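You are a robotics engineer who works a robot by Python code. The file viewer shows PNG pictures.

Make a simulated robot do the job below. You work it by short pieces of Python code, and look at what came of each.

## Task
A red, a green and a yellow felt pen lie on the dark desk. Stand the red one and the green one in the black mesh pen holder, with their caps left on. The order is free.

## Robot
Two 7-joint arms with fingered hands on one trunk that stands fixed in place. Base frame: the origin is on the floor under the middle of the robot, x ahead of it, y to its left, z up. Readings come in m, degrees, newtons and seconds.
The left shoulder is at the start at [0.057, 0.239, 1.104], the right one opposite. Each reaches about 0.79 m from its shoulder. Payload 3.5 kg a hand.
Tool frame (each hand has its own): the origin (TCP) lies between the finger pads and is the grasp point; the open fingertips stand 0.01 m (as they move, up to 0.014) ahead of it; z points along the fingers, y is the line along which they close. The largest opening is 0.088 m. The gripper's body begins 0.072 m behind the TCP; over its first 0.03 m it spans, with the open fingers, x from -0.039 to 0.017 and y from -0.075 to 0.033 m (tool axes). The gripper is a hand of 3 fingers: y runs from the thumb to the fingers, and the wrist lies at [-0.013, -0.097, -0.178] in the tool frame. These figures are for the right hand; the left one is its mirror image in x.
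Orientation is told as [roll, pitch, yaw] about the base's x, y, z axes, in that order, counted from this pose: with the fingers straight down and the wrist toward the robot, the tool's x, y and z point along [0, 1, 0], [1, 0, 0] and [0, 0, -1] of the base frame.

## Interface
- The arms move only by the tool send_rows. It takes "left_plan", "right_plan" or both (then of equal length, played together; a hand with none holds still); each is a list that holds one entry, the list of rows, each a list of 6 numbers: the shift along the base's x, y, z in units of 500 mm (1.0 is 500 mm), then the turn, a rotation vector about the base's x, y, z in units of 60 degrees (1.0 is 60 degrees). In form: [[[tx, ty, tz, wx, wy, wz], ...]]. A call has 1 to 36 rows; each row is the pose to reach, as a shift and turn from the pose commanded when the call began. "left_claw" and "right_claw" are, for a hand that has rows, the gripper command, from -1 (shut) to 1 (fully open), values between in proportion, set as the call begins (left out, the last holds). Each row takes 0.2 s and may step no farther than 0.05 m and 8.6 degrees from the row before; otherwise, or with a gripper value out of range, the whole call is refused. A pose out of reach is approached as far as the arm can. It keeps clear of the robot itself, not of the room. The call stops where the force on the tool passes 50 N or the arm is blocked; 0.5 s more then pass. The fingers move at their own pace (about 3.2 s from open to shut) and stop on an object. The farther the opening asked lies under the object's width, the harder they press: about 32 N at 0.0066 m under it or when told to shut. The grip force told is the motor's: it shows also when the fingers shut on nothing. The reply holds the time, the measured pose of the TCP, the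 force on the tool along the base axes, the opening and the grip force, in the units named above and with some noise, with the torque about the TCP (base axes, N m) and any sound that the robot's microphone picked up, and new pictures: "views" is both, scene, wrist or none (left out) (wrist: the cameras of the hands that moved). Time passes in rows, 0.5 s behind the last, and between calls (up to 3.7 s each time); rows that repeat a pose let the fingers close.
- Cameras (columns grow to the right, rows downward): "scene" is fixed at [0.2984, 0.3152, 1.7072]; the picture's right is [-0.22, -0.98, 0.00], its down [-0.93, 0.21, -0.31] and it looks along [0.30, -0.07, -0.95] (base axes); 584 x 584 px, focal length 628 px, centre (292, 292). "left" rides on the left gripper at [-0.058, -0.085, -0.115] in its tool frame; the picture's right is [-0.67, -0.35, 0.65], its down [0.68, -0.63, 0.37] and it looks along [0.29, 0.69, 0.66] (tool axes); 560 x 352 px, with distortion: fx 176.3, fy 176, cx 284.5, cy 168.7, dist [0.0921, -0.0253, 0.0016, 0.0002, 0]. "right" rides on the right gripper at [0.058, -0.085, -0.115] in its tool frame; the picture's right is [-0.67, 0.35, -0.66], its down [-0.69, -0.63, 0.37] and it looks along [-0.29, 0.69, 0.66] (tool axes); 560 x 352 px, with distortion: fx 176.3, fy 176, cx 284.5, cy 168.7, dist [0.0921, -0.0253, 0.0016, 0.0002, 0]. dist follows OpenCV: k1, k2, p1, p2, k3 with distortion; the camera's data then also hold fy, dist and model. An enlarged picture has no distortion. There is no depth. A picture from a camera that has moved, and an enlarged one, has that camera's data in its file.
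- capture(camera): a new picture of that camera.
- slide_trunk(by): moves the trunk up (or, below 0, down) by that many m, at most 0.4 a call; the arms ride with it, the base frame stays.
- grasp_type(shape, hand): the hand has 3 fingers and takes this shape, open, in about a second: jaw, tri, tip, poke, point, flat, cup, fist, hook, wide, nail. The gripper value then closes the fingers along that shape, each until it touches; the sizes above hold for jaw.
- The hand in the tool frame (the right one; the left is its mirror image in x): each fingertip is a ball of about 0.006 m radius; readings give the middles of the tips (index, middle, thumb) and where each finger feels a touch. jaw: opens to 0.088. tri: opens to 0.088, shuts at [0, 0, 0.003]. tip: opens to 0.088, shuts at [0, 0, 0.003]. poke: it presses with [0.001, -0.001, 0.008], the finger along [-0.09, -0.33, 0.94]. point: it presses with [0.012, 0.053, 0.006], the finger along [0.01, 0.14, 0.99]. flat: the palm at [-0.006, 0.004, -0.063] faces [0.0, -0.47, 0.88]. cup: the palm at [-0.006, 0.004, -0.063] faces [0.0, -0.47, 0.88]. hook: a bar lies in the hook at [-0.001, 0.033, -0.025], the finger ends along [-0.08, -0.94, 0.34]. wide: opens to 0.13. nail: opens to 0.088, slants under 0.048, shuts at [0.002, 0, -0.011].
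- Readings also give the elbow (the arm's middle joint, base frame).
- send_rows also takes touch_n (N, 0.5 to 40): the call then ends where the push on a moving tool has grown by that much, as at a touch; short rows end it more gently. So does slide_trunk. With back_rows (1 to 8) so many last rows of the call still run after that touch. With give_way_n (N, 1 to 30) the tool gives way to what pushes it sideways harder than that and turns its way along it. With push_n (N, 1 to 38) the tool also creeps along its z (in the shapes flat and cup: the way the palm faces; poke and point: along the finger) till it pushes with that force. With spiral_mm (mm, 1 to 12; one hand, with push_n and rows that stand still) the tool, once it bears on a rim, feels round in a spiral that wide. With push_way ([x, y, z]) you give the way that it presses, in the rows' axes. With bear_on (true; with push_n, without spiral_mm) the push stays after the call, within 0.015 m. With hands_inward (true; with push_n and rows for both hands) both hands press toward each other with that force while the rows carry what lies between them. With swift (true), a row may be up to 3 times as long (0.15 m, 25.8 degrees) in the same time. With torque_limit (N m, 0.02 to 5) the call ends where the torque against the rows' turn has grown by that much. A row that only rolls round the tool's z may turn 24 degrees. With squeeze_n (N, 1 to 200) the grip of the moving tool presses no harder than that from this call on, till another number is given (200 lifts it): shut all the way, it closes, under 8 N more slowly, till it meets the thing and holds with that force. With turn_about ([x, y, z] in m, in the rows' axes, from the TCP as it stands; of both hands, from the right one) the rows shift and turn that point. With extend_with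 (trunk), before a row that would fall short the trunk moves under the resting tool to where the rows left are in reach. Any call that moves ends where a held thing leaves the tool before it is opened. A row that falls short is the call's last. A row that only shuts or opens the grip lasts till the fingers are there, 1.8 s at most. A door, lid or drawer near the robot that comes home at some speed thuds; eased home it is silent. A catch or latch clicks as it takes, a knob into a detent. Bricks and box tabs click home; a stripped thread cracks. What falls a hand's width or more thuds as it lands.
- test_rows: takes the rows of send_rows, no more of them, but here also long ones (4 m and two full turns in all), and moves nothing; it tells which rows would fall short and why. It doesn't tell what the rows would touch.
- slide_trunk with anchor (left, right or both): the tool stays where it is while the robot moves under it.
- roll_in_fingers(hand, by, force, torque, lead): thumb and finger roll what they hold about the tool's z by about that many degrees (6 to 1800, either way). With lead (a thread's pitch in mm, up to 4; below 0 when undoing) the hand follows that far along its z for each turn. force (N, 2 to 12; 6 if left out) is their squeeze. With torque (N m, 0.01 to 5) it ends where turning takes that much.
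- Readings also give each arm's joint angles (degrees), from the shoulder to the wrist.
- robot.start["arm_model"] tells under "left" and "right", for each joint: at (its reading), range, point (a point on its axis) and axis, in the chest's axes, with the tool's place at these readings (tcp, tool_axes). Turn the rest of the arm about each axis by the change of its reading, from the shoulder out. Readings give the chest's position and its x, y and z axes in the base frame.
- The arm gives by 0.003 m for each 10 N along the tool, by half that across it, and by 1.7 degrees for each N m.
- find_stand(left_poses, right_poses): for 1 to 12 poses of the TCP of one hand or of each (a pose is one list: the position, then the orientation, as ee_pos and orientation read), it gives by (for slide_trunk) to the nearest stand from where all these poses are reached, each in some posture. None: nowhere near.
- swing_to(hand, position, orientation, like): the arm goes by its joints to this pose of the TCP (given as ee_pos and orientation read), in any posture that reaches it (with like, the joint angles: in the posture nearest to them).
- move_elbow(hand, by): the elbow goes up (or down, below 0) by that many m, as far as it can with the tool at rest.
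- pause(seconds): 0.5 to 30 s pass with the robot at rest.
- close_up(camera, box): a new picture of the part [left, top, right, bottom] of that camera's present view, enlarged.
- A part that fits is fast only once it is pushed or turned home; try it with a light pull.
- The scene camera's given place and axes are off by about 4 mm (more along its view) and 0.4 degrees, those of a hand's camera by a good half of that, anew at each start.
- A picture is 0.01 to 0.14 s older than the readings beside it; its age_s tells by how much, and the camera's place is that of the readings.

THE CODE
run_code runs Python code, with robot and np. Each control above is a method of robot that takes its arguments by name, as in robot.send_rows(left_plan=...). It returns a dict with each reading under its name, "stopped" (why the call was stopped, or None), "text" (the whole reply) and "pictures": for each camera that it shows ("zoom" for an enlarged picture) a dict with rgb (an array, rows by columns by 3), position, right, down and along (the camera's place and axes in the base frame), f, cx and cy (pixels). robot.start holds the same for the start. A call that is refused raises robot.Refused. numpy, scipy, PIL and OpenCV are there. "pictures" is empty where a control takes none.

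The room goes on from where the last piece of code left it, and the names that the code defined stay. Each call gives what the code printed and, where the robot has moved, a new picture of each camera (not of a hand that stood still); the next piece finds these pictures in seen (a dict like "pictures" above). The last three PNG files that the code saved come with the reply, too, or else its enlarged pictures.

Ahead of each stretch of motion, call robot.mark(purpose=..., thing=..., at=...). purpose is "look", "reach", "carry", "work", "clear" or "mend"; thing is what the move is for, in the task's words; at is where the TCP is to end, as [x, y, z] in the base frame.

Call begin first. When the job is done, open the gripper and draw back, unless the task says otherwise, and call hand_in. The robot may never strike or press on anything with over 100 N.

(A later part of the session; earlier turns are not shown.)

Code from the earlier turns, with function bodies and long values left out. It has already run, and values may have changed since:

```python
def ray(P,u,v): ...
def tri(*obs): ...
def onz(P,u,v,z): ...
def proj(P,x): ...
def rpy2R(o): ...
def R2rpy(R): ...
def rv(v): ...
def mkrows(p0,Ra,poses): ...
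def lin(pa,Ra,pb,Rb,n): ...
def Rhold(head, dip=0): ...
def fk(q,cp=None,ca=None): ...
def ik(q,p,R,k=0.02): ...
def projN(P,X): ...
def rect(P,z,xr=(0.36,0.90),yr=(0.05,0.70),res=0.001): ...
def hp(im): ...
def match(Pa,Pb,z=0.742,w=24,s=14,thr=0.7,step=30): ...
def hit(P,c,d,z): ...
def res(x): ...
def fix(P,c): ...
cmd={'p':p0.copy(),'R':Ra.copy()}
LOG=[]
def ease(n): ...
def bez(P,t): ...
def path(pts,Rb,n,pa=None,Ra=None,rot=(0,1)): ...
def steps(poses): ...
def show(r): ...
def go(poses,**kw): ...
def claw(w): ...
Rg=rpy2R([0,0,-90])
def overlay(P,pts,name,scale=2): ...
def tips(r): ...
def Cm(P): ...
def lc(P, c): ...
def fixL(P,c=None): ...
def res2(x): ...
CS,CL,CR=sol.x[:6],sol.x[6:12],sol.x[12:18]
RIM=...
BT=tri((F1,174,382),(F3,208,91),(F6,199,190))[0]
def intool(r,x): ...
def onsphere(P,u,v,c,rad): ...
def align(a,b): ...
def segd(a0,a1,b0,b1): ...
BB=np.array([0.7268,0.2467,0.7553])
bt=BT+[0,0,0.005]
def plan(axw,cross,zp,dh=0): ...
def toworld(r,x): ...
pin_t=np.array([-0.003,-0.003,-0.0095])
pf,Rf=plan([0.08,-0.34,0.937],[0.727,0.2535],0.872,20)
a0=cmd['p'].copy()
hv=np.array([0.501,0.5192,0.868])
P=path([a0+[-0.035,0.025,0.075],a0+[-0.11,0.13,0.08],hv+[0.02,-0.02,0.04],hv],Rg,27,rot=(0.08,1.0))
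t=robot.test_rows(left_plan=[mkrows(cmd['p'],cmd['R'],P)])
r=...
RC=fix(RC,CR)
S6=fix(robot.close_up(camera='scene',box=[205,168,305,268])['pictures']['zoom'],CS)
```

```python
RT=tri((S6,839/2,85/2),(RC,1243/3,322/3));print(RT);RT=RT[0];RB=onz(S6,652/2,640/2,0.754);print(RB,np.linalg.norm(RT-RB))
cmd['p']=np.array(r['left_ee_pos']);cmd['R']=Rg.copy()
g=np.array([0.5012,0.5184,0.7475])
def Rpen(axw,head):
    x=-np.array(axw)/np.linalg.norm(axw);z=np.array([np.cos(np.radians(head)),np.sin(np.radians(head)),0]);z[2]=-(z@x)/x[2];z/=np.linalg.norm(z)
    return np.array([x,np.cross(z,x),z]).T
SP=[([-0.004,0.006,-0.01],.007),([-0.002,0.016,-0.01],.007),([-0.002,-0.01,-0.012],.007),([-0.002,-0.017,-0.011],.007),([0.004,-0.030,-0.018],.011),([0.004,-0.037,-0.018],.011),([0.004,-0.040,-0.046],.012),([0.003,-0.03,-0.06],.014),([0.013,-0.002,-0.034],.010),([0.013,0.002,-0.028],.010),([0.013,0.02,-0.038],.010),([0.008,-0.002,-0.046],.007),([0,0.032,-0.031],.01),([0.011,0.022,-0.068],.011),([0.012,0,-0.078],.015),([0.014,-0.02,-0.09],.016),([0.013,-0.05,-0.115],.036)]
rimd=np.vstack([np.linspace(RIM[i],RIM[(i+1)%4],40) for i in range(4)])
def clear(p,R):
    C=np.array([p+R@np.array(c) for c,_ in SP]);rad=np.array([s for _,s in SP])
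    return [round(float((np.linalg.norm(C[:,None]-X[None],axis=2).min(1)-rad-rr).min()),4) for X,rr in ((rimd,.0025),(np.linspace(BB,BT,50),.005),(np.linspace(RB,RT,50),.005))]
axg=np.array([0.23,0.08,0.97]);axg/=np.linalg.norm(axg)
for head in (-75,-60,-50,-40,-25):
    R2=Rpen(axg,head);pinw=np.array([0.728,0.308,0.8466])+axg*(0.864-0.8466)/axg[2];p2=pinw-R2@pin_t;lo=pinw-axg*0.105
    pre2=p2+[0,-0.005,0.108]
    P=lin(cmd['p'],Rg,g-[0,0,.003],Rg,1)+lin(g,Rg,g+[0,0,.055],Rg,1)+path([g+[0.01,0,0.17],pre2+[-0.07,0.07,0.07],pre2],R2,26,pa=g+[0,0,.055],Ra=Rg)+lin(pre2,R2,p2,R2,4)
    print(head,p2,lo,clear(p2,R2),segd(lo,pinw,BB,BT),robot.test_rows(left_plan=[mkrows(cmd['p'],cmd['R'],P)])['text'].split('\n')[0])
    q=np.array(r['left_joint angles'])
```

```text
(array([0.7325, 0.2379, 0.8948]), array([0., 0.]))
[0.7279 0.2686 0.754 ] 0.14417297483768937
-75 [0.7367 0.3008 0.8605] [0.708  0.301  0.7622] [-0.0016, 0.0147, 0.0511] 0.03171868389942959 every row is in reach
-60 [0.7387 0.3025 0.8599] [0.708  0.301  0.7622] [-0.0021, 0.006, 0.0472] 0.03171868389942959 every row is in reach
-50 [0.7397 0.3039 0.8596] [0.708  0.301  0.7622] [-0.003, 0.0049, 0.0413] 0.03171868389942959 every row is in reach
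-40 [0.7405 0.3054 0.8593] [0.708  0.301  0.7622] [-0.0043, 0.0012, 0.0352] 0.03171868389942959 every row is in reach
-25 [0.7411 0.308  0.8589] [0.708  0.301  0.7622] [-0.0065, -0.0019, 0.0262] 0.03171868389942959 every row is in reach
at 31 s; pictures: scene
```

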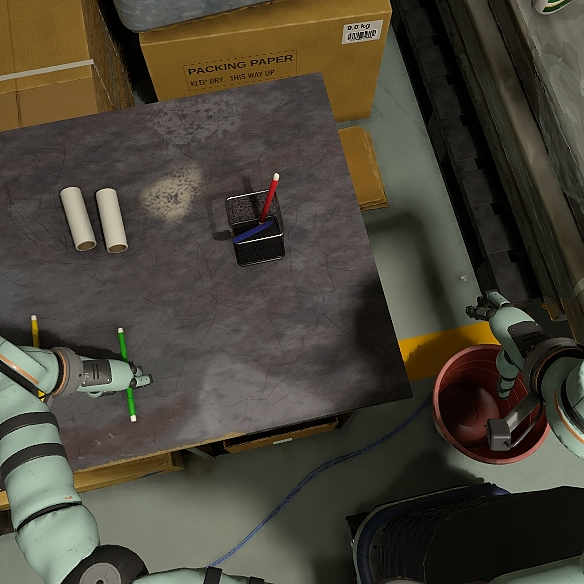

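```python
r=go(path([g+[0,0,0.018],g],Rg,4))
r=go([(cmd['p'],Rg)]*5,push_n=3);cmd['R']=Rg.copy()
if 'left_touch' in r and abs(r['left_ee_pos'][1]-0.519)<0.003 and r['left_ee_pos'][2]<0.7475:
    r=go([(cmd['p'],Rg)]*6,push_n=3,squeeze_n=5,left_claw=-1);cmd['R']=Rg.copy()
    if r['left_width']>0.002:
        robot.mark(purpose='carry',thing='green felt pen',at=[0.740,0.303,0.868])
        pz=cmd['p'].copy()
        r=go([(pz+[0,0,d],Rg) for d in (0.006,0.014,0.022,0.032,0.044,0.056)])
H7=fixL(robot.close_up(camera='left',box=[200,145,360,280])['pictures']['zoom']);overlay(H7,[],'o.png',2)
S7=fix(robot.close_up(camera='scene',box=[60,305,185,430])['pictures']['zoom'],CS);overlay(S7,[],'o2.png',2)
```

```text
stopped None
time: 33.2
left_ee_pos: [0.5038, 0.5181, 0.7449]
left_orientation: [-0.1, 0.2, -90.0]
left_wrist_force: [-0.8, -0.4, 1.6]
left_wrist_torque: [-0.04, 0.05, -0.01]
left_width: 0.0207
left_gripper_force: 0.0
left_shape: nail
left_fingertips: [[-0.0014, 0.0159, -0.0107], [0.0079, -0.0034, -0.04], [-0.0018, -0.0172, -0.0109]]
left_touch: [[-0.0046, 0.0126, -0.0051], -, -]
left_joint angles: [67.6, 89.2, -67.6, 58.7, -71.2, 102.6, 35.7]
left_elbow: [0.2548, 0.5128, 1.0044]
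left joints allow a turn about the tool's z of: [260.0, -70.0]
trunk travel left (down, up): [-0.095, 0.36]
chest position: [0.0741, 0.0019, 1.0025]
chest axes: [[0.9419, -0.0006, -0.336], [0.0, 1.0, -0.0017], [0.336, 0.0016, 0.9419]]
stopped None
time: 34.4
left_ee_pos: [0.5037, 0.5182, 0.7451]
left_orientation: [-0.1, 0.2, -90.0]
left_wrist_force: [0.1, -0.6, 3.3]
left_mean force: [-0.67, 0.23, 2.63]
left_wrist_torque: [-0.06, 0.01, -0.03]
left_width: 0.0206
left_gripper_force: 0.1
left_shape: nail
left_fingertips: [[-0.0019, 0.0163, -0.0098], [0.0079, -0.0034, -0.04], [-0.0018, -0.0172, -0.0109]]
left_touch: [[-0.0052, 0.0131, -0.004], -, -]
left_joint angles: [67.6, 89.2, -67.6, 58.6, -71.3, 102.7, 35.6]
left_elbow: [0.2533, 0.5142, 1.0022]
left joints allow a turn about the tool's z of: [260.0, -70.0]
trunk travel left (down, up): [-0.095, 0.36]
chest position: [0.074, 0.0019, 1.0025]
chest axes: [[0.9419, -0.0006, -0.3359], [0.0, 1.0, -0.0017], [0.3359, 0.0016, 0.9419]]
stopped None
time: 36.7
left_ee_pos: [0.5026, 0.5182, 0.7458]
left_orientation: [-0.1, 0.2, -89.9]
left_wrist_force: [1.1, 0.7, 4.7]
left_mean force: [0.04, -0.13, 2.49]
left_wrist_torque: [-0.02, 0.03, 0.03]
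left_width: 0.0046
left_gripper_force: 5.3
left_shape: nail
left_fingertips: [[-0.0043, 0.0063, -0.0107], [0.0081, -0.0035, -0.0473], [-0.0027, -0.0112, -0.0128]]
left_touch: [[-0.0045, 0.0039, -0.0085], -, [-0.0021, -0.0062, -0.0109]]
left_joint angles: [67.6, 89.1, -67.6, 58.7, -71.2, 102.5, 35.8]
left_elbow: [0.2533, 0.5142, 1.0022]
left joints allow a turn about the tool's z of: [260.0, -70.0]
trunk travel left (down, up): [-0.095, 0.36]
chest position: [0.074, 0.0019, 1.0025]
chest axes: [[0.9419, -0.0006, -0.3358], [0.0, 1.0, -0.0016], [0.3358, 0.0016, 0.9419]]
stopped None
time: 38.3
left_ee_pos: [0.5016, 0.518, 0.7991]
left_orientation: [-0.1, 0.3, -90.0]
left_wrist_force: [0.2, -0.1, 0.0]
left_wrist_torque: [-0.02, -0.03, -0.03]
left_width: 0.0038
left_gripper_force: 4.8
left_shape: nail
left_fingertips: [[-0.0032, 0.0063, -0.0108], [0.0081, -0.0035, -0.0473], [-0.0023, -0.0096, -0.012]]
left_touch: [[-0.0026, 0.0017, -0.0078], -, [-0.0022, -0.0062, -0.0101]]
left_joint angles: [72.6, 93.3, -66.7, 61.2, -74.9, 109.0, 37.0]
left_elbow: [0.2439, 0.5157, 1.0285]
left joints allow a turn about the tool's z of: [260.0, -70.0]
trunk travel left (down, up): [-0.095, 0.36]
chest position: [0.0745, 0.0022, 1.0024]
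chest axes: [[0.9417, -0.0007, -0.3364], [0.0, 1.0, -0.002], [0.3364, 0.0019, 0.9417]]
at 38 s; pictures: scene, left, o.png, o2.png
```

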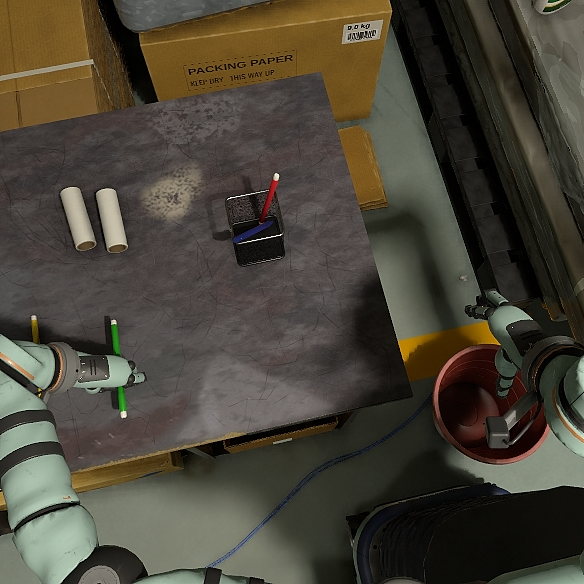

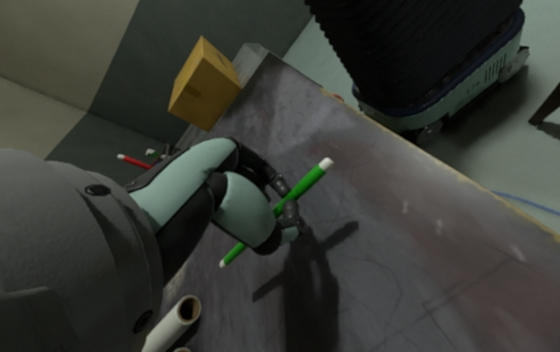

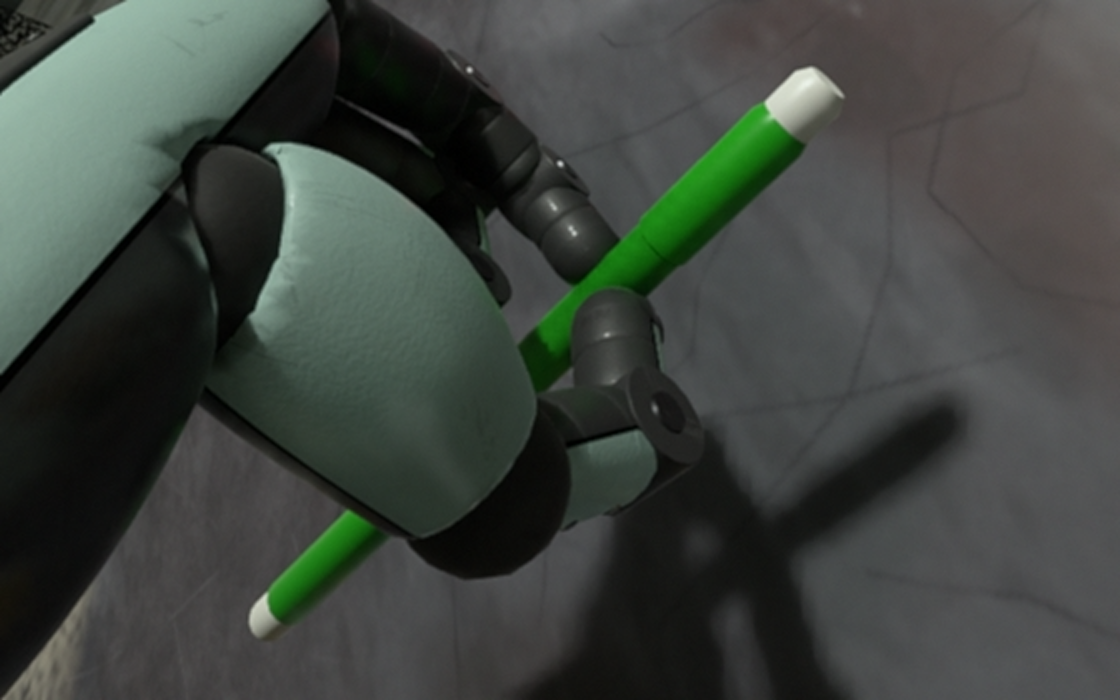

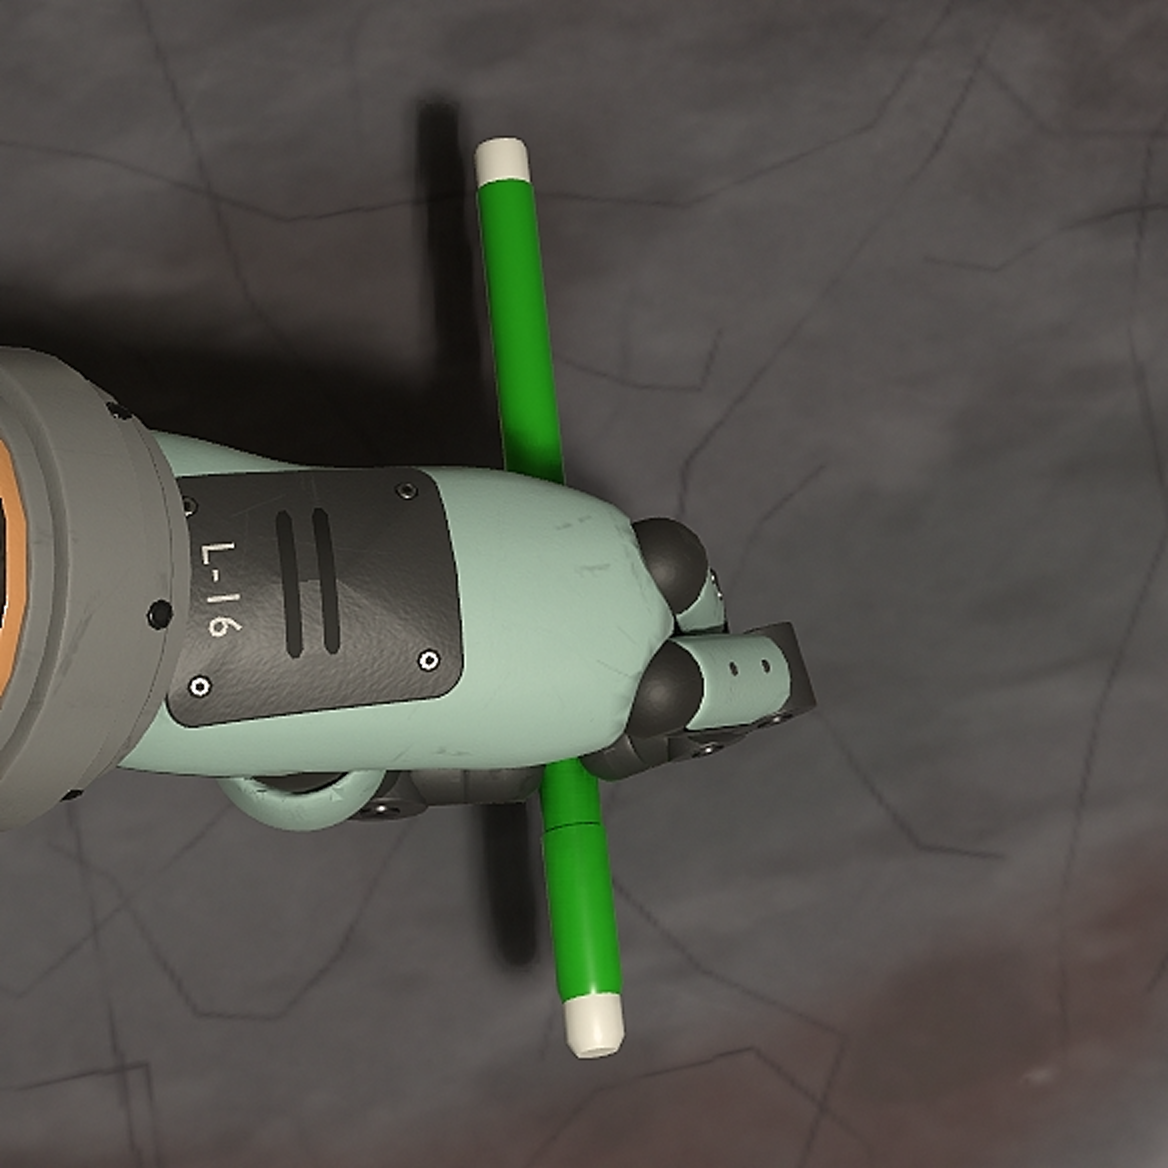

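```python
a=tri((S7,503/2,160/2),(H7,267/2,620/2));b=tri((S7,594/2,1022/2),(H7,805/2,104/2))
print(intool(r,a[0]),intool(r,b[0]),a[1],np.linalg.norm(a[0]-b[0]))
axg=np.array([0.23,0.09,0.97]);axg/=np.linalg.norm(axg)
R2=Rpen(axg,-60);pinw=np.array([0.728,0.308,0.8466])+axg*(0.872-0.8466)/axg[2];p2=pinw-R2@pin_t
glo=np.array([0.099,0.0,-0.005])
pre2=np.array([0.708,0.293,0.872])-R2@glo
cmd['p']=np.array(r['left_ee_pos'])+[0,0,0.001]
P=path([cmd['p']+[0.0,-0.01,0.12],pre2+[-0.06,0.08,0.07],pre2],R2,24);print(steps(P),p2,pre2)
for p,R in P[::2]:print(p,p+R@glo)
t=robot.test_rows(left_plan=[mkrows(cmd['p'],cmd['R'],P+lin(pre2,R2,p2,R2,4))]);print(t['text'])
if 'every row' in t['text'] and steps(P)[1]<8.6:
    r=go(P)
    H8=fixL(robot.close_up(camera='left',box=[170,145,360,335])['pictures']['zoom']);overlay(H8,[pre2+R2@glo]+list(RIM),'o.png',2)
    S8=fix(robot.close_up(camera='scene',box=[165,125,315,275])['pictures']['zoom'],CS);overlay(S8,[pre2+R2@glo]+list(RIM),'o2.png',2)
    RC=fix(robot.close_up(camera='right',box=[150,0,290,105])['pictures']['zoom'],CR);overlay(RC,[pre2+R2@glo]+list(RIM),'o3.png',3)
```

```text
[ 0.0946  0.0012 -0.0056] [-0.0437 -0.0018 -0.0106] [0.0008 0.0008] 0.13841526754829664
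(np.float64(0.025980751875664402), np.float64(8.427763818889211)) [0.7406 0.3033 0.868 ] [0.7332 0.2976 0.9677]
[0.5017 0.5175 0.8052] [0.6007 0.5201 0.8086]
[0.5036 0.5147 0.8229] [0.6021 0.526  0.8203]
[0.5104 0.5076 0.8485] [0.606  0.5307 0.8362]
[0.5248 0.4946 0.8793] [0.6138 0.53   0.8536]
[0.5478 0.4747 0.9118] [0.6252 0.5204 0.87  ]
[0.578  0.4487 0.942 ] [0.6394 0.4999 0.8834]
[0.6125 0.4187 0.9664] [0.6549 0.4692 0.8924]
[0.6472 0.3874 0.9823] [0.6701 0.4311 0.8963]
[0.6784 0.3579 0.9886] [0.6837 0.3903 0.895 ]
[0.7032 0.3326 0.9864] [0.6946 0.3519 0.8895]
[0.7205 0.3134 0.9789] [0.7023 0.3204 0.8817]
[0.7306 0.301  0.9706] [0.7068 0.2991 0.8744]
every row is in reach
left fingertips at the last pose, as now bent (base frame): [[0.742, 0.316, 0.869], [0.714, 0.342, 0.863], [0.728, 0.309, 0.872]]
stopped None
time: 43.4
left_ee_pos: [0.7325, 0.2969, 0.9663]
left_orientation: [-88.1, 14.2, 30.3]
left_wrist_force: [-0.5, -0.4, 0.1]
left_wrist_torque: [-0.01, 0.0, 0.01]
left_width: 0.0036
left_gripper_force: 4.8
left_shape: nail
left_fingertips: [[-0.0032, 0.0063, -0.0108], [0.0081, -0.0035, -0.0473], [-0.0023, -0.0096, -0.012]]
left_touch: [[-0.0032, 0.0025, -0.008], -, [-0.0015, -0.0058, -0.0101]]
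left_joint angles: [86.9, 85.6, -72.4, 89.9, 24.1, -0.7, 173.5]
left_elbow: [0.2911, 0.4945, 1.0337]
left joints allow a turn about the tool's z of: [110.0, 0.0]
trunk travel left (down, up): [-0.095, 0.36]
chest position: [0.0745, 0.0018, 1.0028]
chest axes: [[0.9419, -0.0005, -0.336], [0.0, 1.0, -0.0016], [0.336, 0.0015, 0.9419]]
at 43 s; pictures: scene, left, o.png, o2.png, o3.png
```

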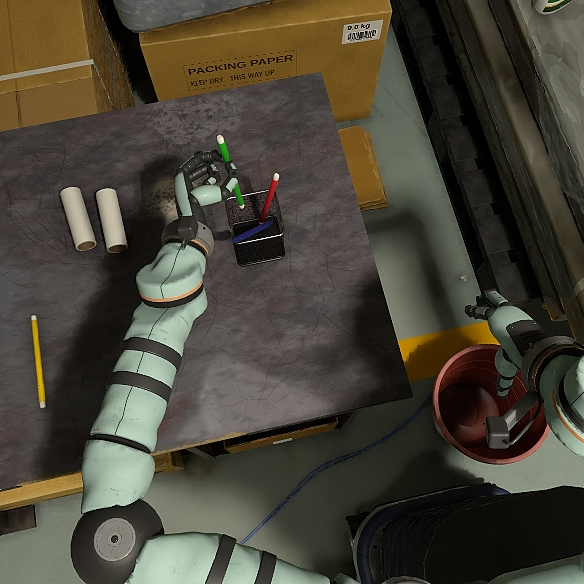

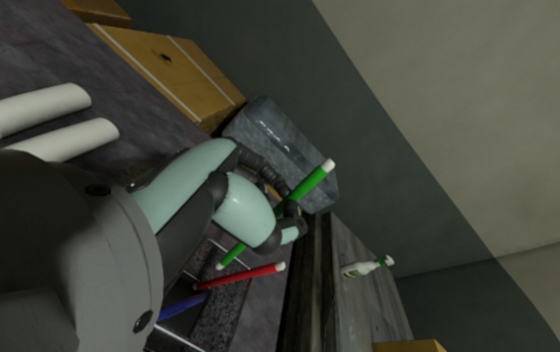

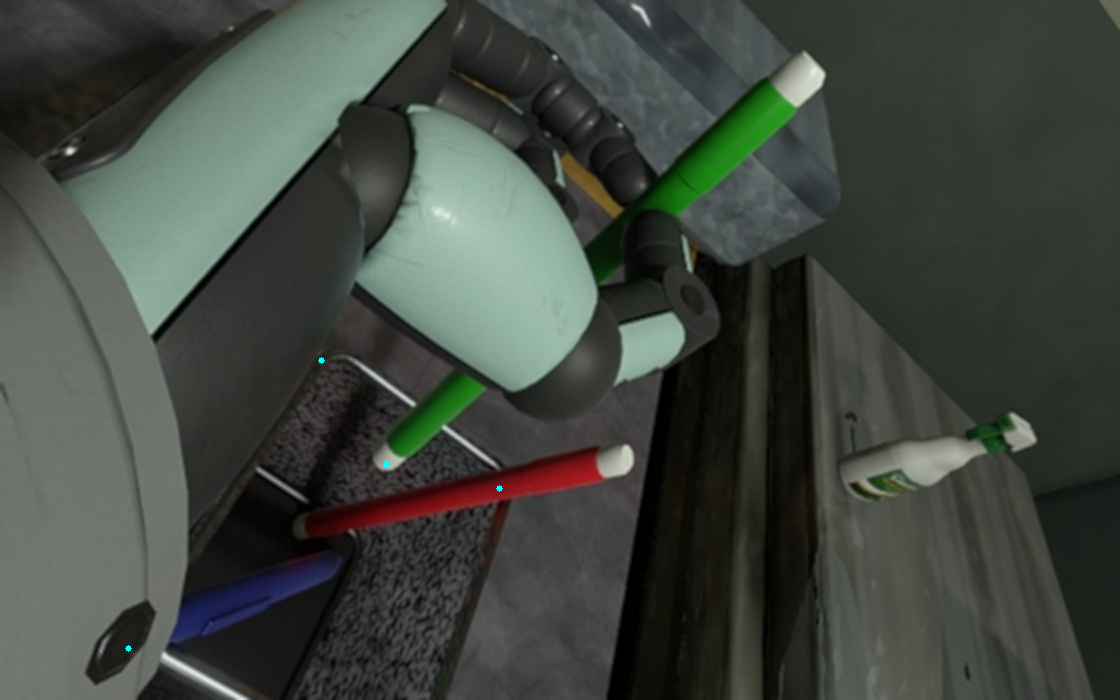

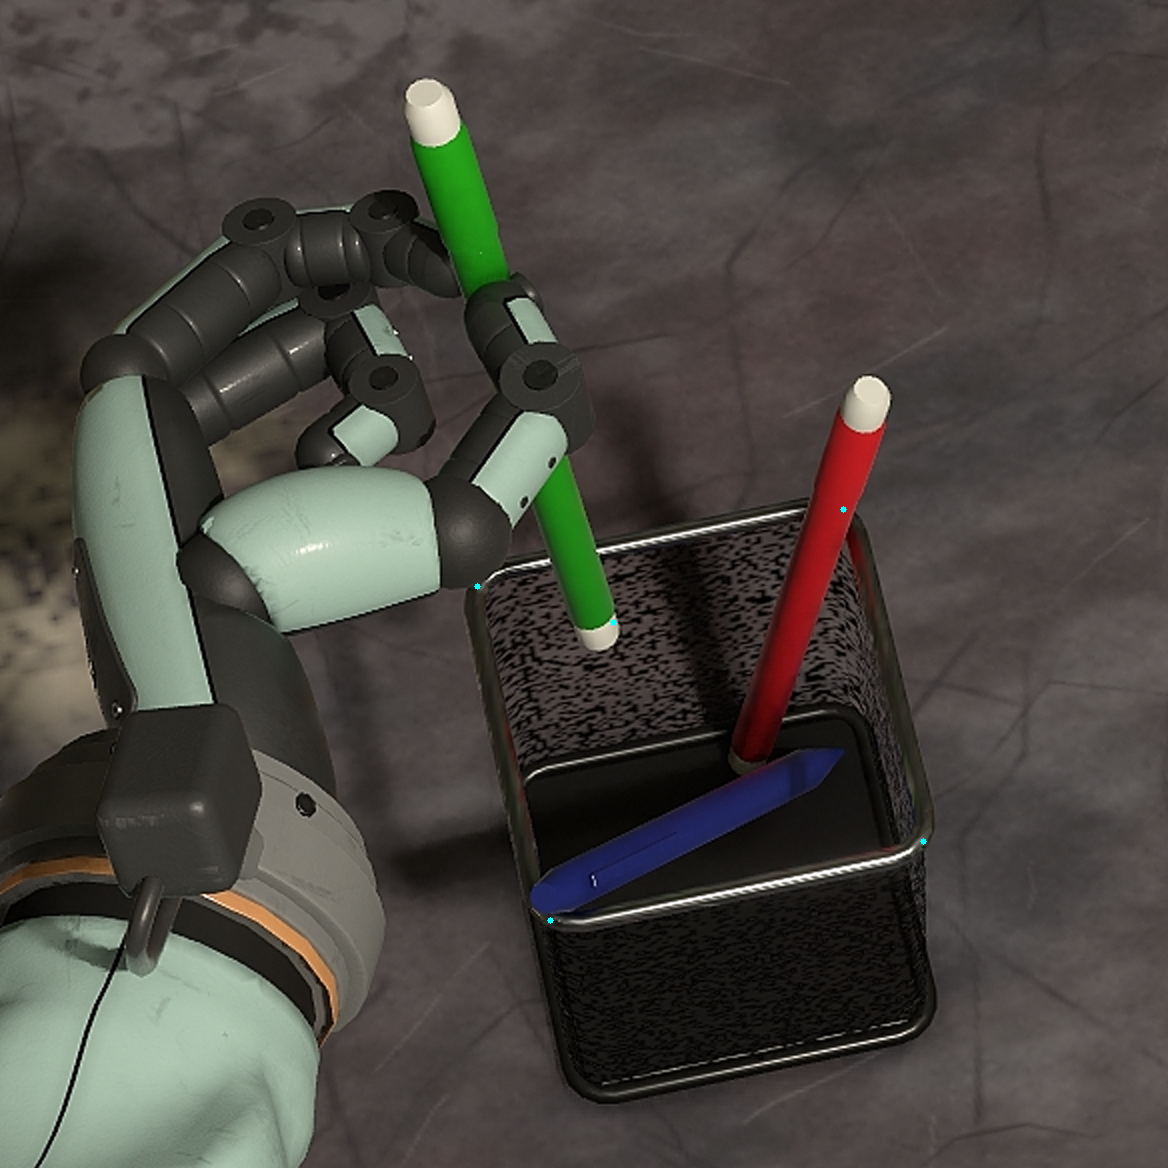

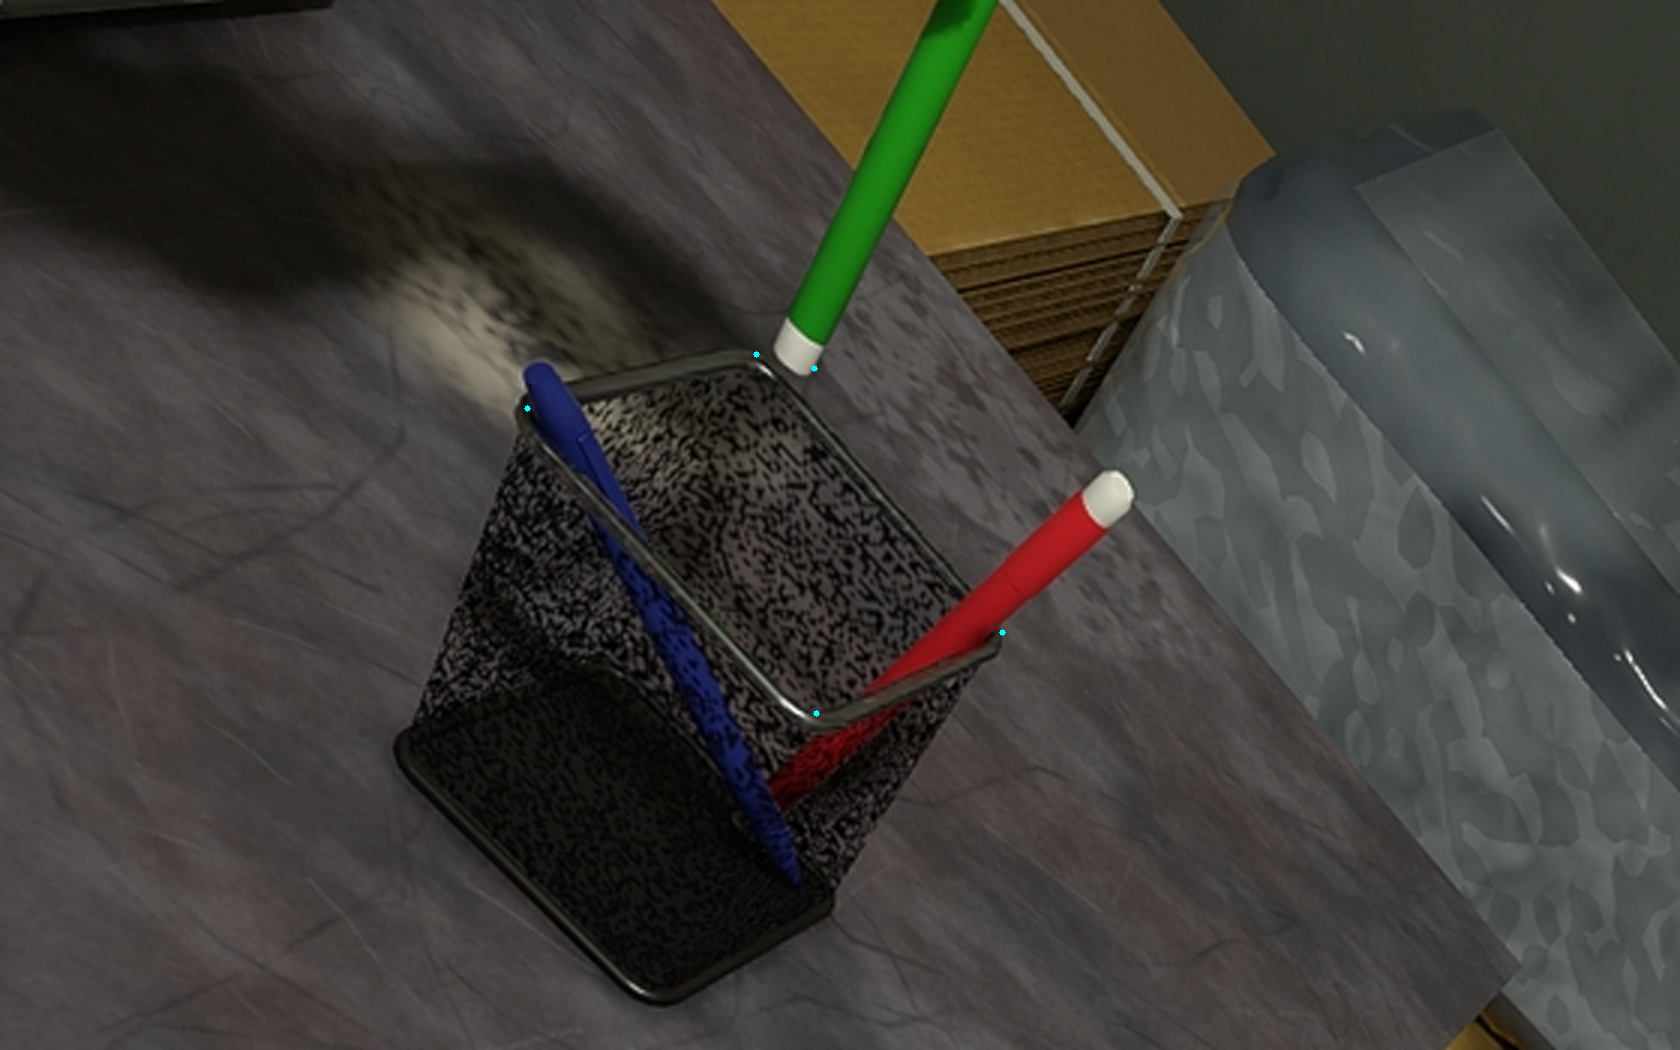

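```python
a=tri((S8,599/2,630/2),(RC,799/3,347/3));print(a,intool(r,a[0]))
print('corner by hand cam',onz(H8,333/2,357/2,0.8466))
lo_t=intool(r,a[0]);pin_t=np.array([-0.003,-0.002,-0.0093])
axw=R2@(pin_t-lo_t);axw/=np.linalg.norm(axw);print(axw)
pinw=np.array([0.7285,0.3075,0.8466])+axw*(0.8735-0.8466)/axw[2];p2=pinw-R2@pin_t
print(p2,clear(p2,R2),'lo',pinw-axw*0.102)
cmd['p']=np.array(r['left_ee_pos'])
up=p2+[-0.002,-0.002,0.016]
P=path([up],R2,10)
t=robot.test_rows(left_plan=[mkrows(cmd['p'],cmd['R'],P+lin(up,R2,p2,R2,3))]);print(t['text'])
if 'every row' in t['text']:
    r=go(P)
    RC=fix(robot.close_up(camera='right',box=[150,0,290,105])['pictures']['zoom'],CR);overlay(RC,[],'o3.png',3)
```

```text
(array([0.7058, 0.2962, 0.8742]), array([0.0002, 0.0002])) [ 0.0954 -0.0001 -0.0097]
corner by hand cam [0.7365 0.3141 0.8466]
[0.2158 0.0768 0.9734]
[0.7401 0.3023 0.8698] [0.0026, 0.0132, 0.0485] lo [0.7124 0.3018 0.7742]
every row is in reach
left fingertips at the last pose, as now bent (base frame): [[0.742, 0.315, 0.873], [0.714, 0.341, 0.867], [0.728, 0.308, 0.876]]
stopped None
time: 45.8
left_ee_pos: [0.7388, 0.301, 0.8872]
left_orientation: [-88.0, 14.1, 30.2]
left_wrist_force: [-0.1, -0.2, -1.1]
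left_wrist_torque: [-0.04, -0.03, 0.04]
left_width: 0.0035
left_gripper_force: 5.0
left_shape: nail
left_fingertips: [[-0.0032, 0.0063, -0.0108], [0.0081, -0.0035, -0.0473], [-0.0029, -0.0096, -0.0121]]
left_touch: [[-0.0029, 0.0016, -0.0089], -, [-0.0031, -0.0059, -0.0103]]
left_joint angles: [66.5, 76.4, -54.0, 84.3, 19.4, 1.1, 165.0]
left_elbow: [0.2947, 0.4873, 0.9605]
left joints allow a turn about the tool's z of: [90.0, 0.0]
trunk travel left (down, up): [-0.095, 0.36]
chest position: [0.0745, 0.0018, 1.0028]
chest axes: [[0.9419, -0.0005, -0.336], [0.0, 1.0, -0.0016], [0.336, 0.0015, 0.9419]]
at 46 s; pictures: scene, left, o3.png
```

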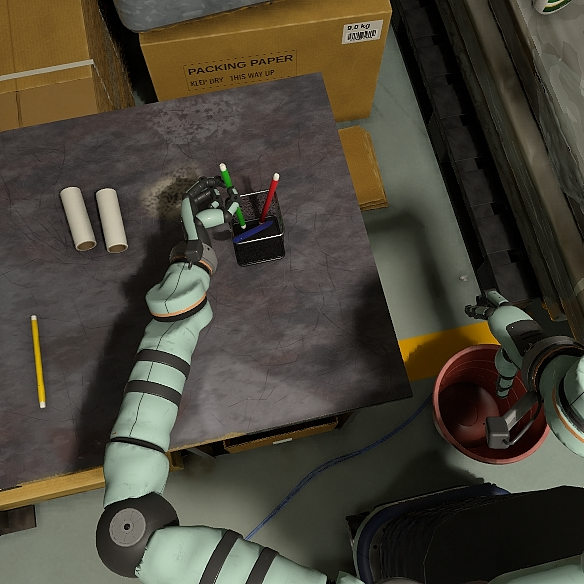

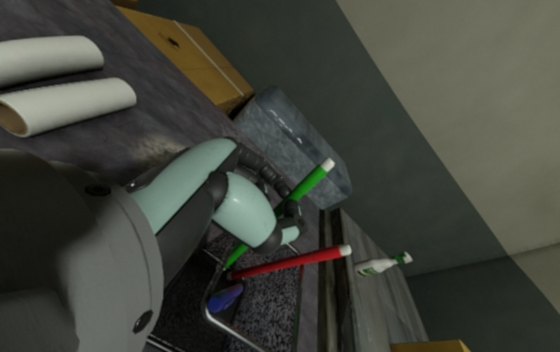

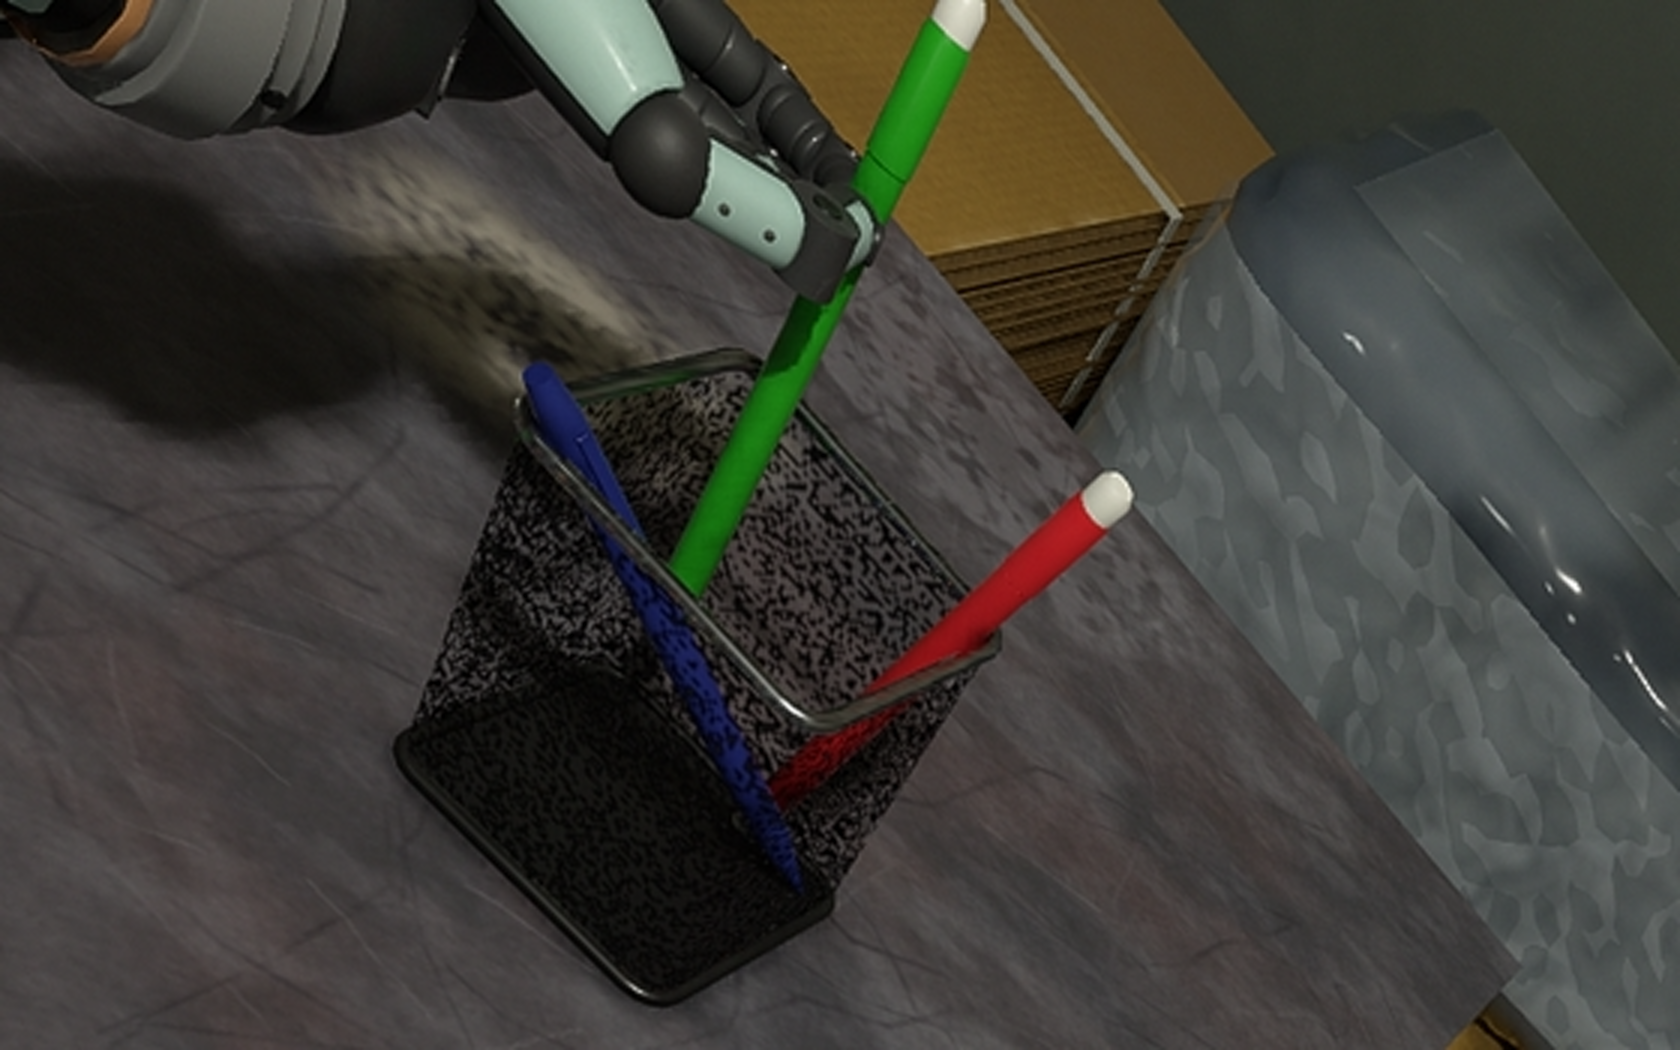

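```python
cmd['p']=np.array(r['left_ee_pos'])
p2b=p2+[-0.0003,0,0.0005]
r=go(lin(cmd['p'],R2,p2b,R2,4),touch_n=2.5)
if not r['stopped']:
    robot.mark(purpose='clear',thing='green felt pen',at=[0.62,0.42,0.97])
    r=go([(cmd['p'],cmd['R'])],left_claw=claw(0.024))
RC=fix(robot.close_up(camera='right',box=[150,0,290,105])['pictures']['zoom'],CR);overlay(RC,[],'o2.png',2)
S9=fix(robot.close_up(camera='scene',box=[175,145,305,275])['pictures']['zoom'],CS);overlay(S9,[],'o3.png',2)
```

```text
stopped None
time: 46.9
left_ee_pos: [0.7418, 0.3022, 0.87]
left_orientation: [-88.0, 14.1, 30.2]
left_wrist_force: [-0.2, 0.0, -0.4]
left_wrist_torque: [-0.01, 0.0, -0.01]
left_width: 0.0035
left_gripper_force: 5.0
left_shape: nail
left_fingertips: [[-0.0032, 0.0063, -0.0108], [0.0081, -0.0035, -0.0473], [-0.0029, -0.0096, -0.0121]]
left_touch: [[-0.0033, 0.0024, -0.009], -, [-0.0031, -0.0063, -0.0098]]
left_joint angles: [64.2, 74.2, -52.1, 82.4, 18.5, 2.3, 163.1]
left_elbow: [0.2959, 0.4838, 0.9496]
left joints allow a turn about the tool's z of: [80.0, -10.0]
trunk travel left (down, up): [-0.095, 0.359]
chest position: [0.0746, 0.0018, 1.0028]
chest axes: [[0.9418, -0.0005, -0.3361], [0.0, 1.0, -0.0016], [0.3361, 0.0015, 0.9418]]
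stopped None
time: 48.2
left_ee_pos: [0.7418, 0.3022, 0.8702]
left_orientation: [-88.0, 14.1, 30.3]
left_wrist_force: [-0.2, 0.2, 0.0]
left_mean force: [0.2, -0.11, 0.07]
left_wrist_torque: [0.04, -0.03, 0.01]
left_width: 0.0244
left_gripper_force: 0.1
left_shape: nail
left_fingertips: [[-0.002, 0.0179, -0.0114], [0.0073, -0.0034, -0.0411], [0.0002, -0.0186, -0.0116]]
left_joint angles: [64.2, 74.2, -52.1, 82.5, 18.5, 2.2, 163.1]
left_elbow: [0.2959, 0.4838, 0.9496]
left joints allow a turn about the tool's z of: [80.0, -10.0]
trunk travel left (down, up): [-0.095, 0.359]
chest position: [0.0745, 0.0018, 1.0028]
chest axes: [[0.9419, -0.0005, -0.336], [0.0, 1.0, -0.0016], [0.336, 0.0015, 0.9419]]
at 48 s; pictures: scene, left, o2.png, o3.png
```

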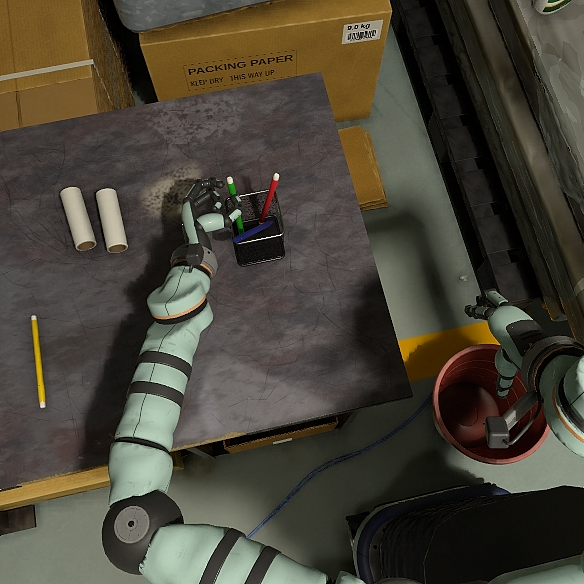

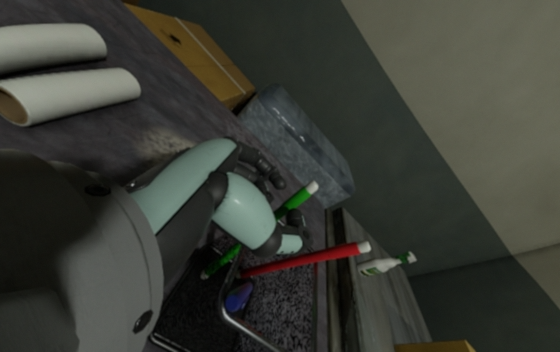

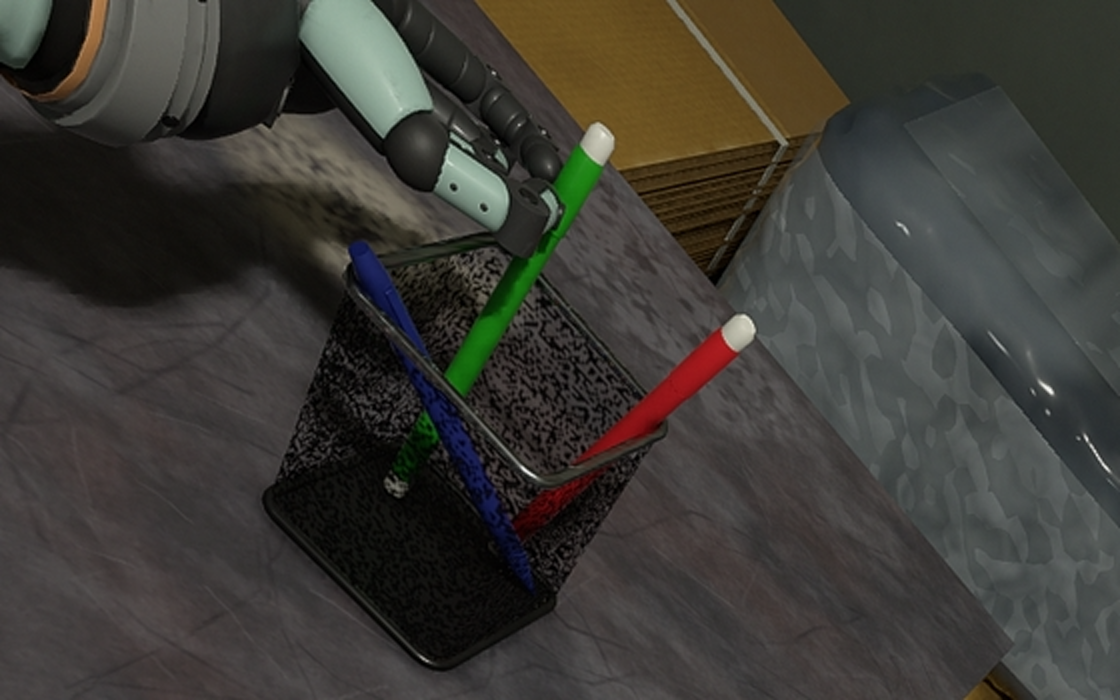

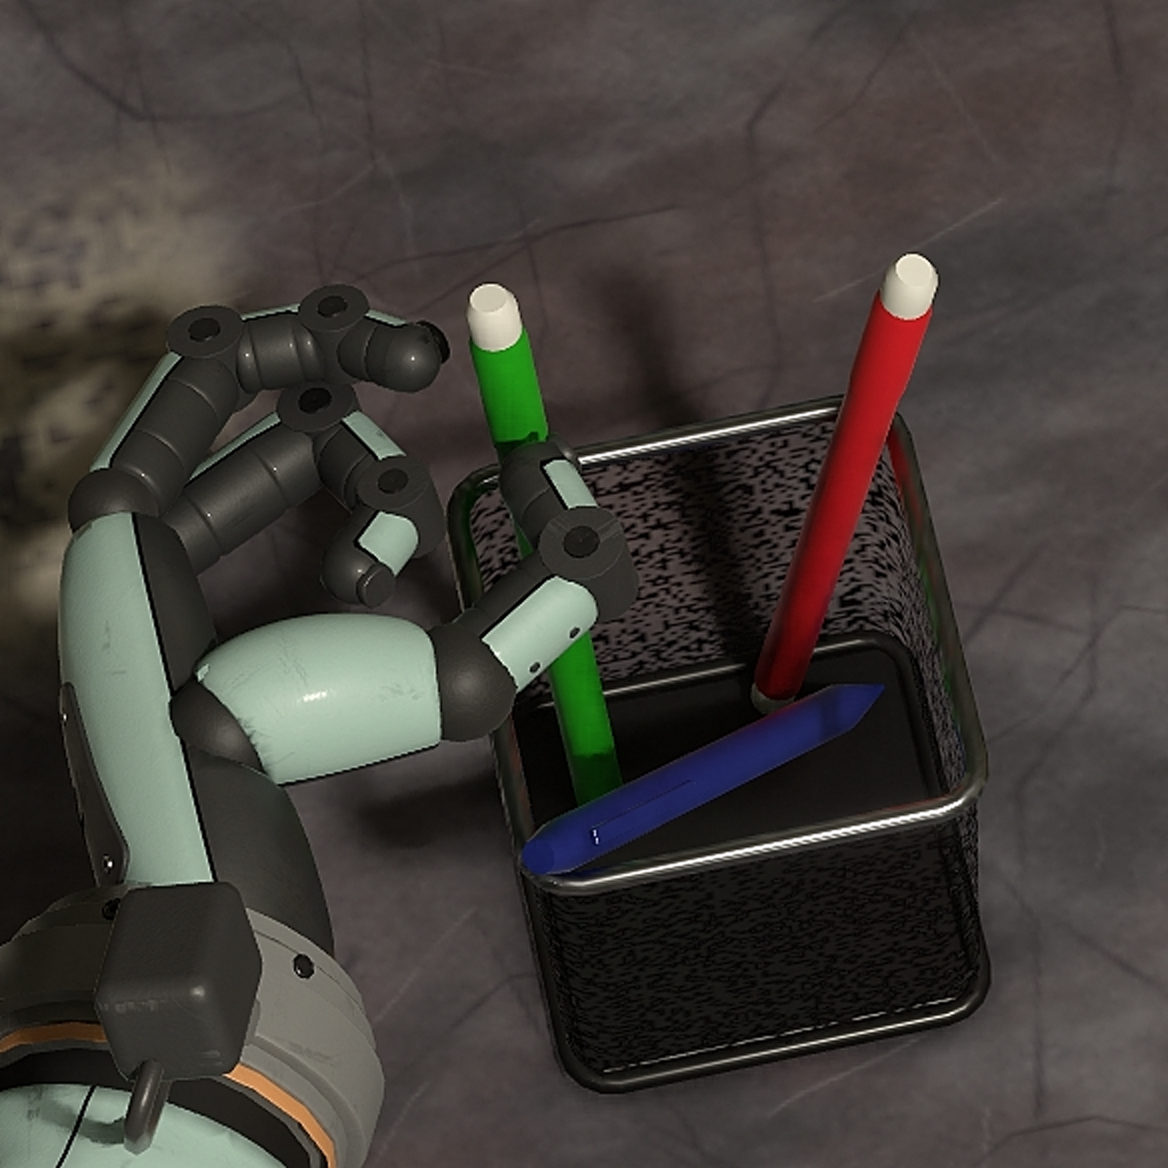

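```python
cmd['p']=np.array(r['left_ee_pos']);a0=cmd['p'].copy()
end=np.array([0.62,0.42,0.97]);Re=Rhold(-65,15)
P=path([a0-R2[:,2]*0.05+axw*0.045,end],Re,14,rot=(0.2,1));print(steps(P))
print([clear(p,R) for p,R in P[:6]])
t=robot.test_rows(left_plan=[mkrows(cmd['p'],cmd['R'],P)]);print(t['text'])
if 'every row' in t['text']:
    r=go(P,left_claw=1)
    RC=fix(robot.close_up(camera='right',box=[150,0,290,105])['pictures']['zoom'],CR);overlay(RC,[],'o2.png',2)
    S9=fix(robot.close_up(camera='scene',box=[195,160,310,275])['pictures']['zoom'],CS);overlay(S9,list(RIM),'o3.png',2)
```

```text
(np.float64(0.0206823386247809), np.float64(2.4678294781401067))
[[0.0066, 0.0166, 0.051], [0.0131, 0.0204, 0.0568], [0.0219, 0.0265, 0.0651], [0.0329, 0.0333, 0.0758], [0.0456, 0.0388, 0.0887], [0.0575, 0.0478, 0.1031]]
every row is in reach
left fingertips at the last pose, as now bent (base frame): [[0.631, 0.437, 0.974], [0.599, 0.456, 0.974], [0.597, 0.422, 0.974]]
stopped None
time: 51.4
left_ee_pos: [0.6197, 0.4199, 0.9702]
left_orientation: [-75.2, 0.6, 24.8]
left_wrist_force: [-0.1, -0.5, -0.6]
left_wrist_torque: [-0.02, -0.02, 0.03]
left_width: 0.0826
left_gripper_force: 0.1
left_shape: nail
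left_fingertips: [[0.0005, 0.0496, 0.002], [0.0077, -0.0028, -0.0398], [0.0001, -0.0499, 0.0013]]
left_joint angles: [73.7, 109.6, -70.6, 94.3, 18.4, 27.8, 149.5]
left_elbow: [0.1745, 0.5219, 1.0848]
left joints allow a turn about the tool's z of: [0.0, 0.0]
trunk travel left (down, up): [-0.095, 0.359]
chest position: [0.0735, 0.0028, 1.0049]
chest axes: [[0.943, -0.0007, -0.3327], [0.0, 1.0, -0.0019], [0.3327, 0.0018, 0.943]]
at 51 s; pictures: scene, left, o2.png, o3.png
```

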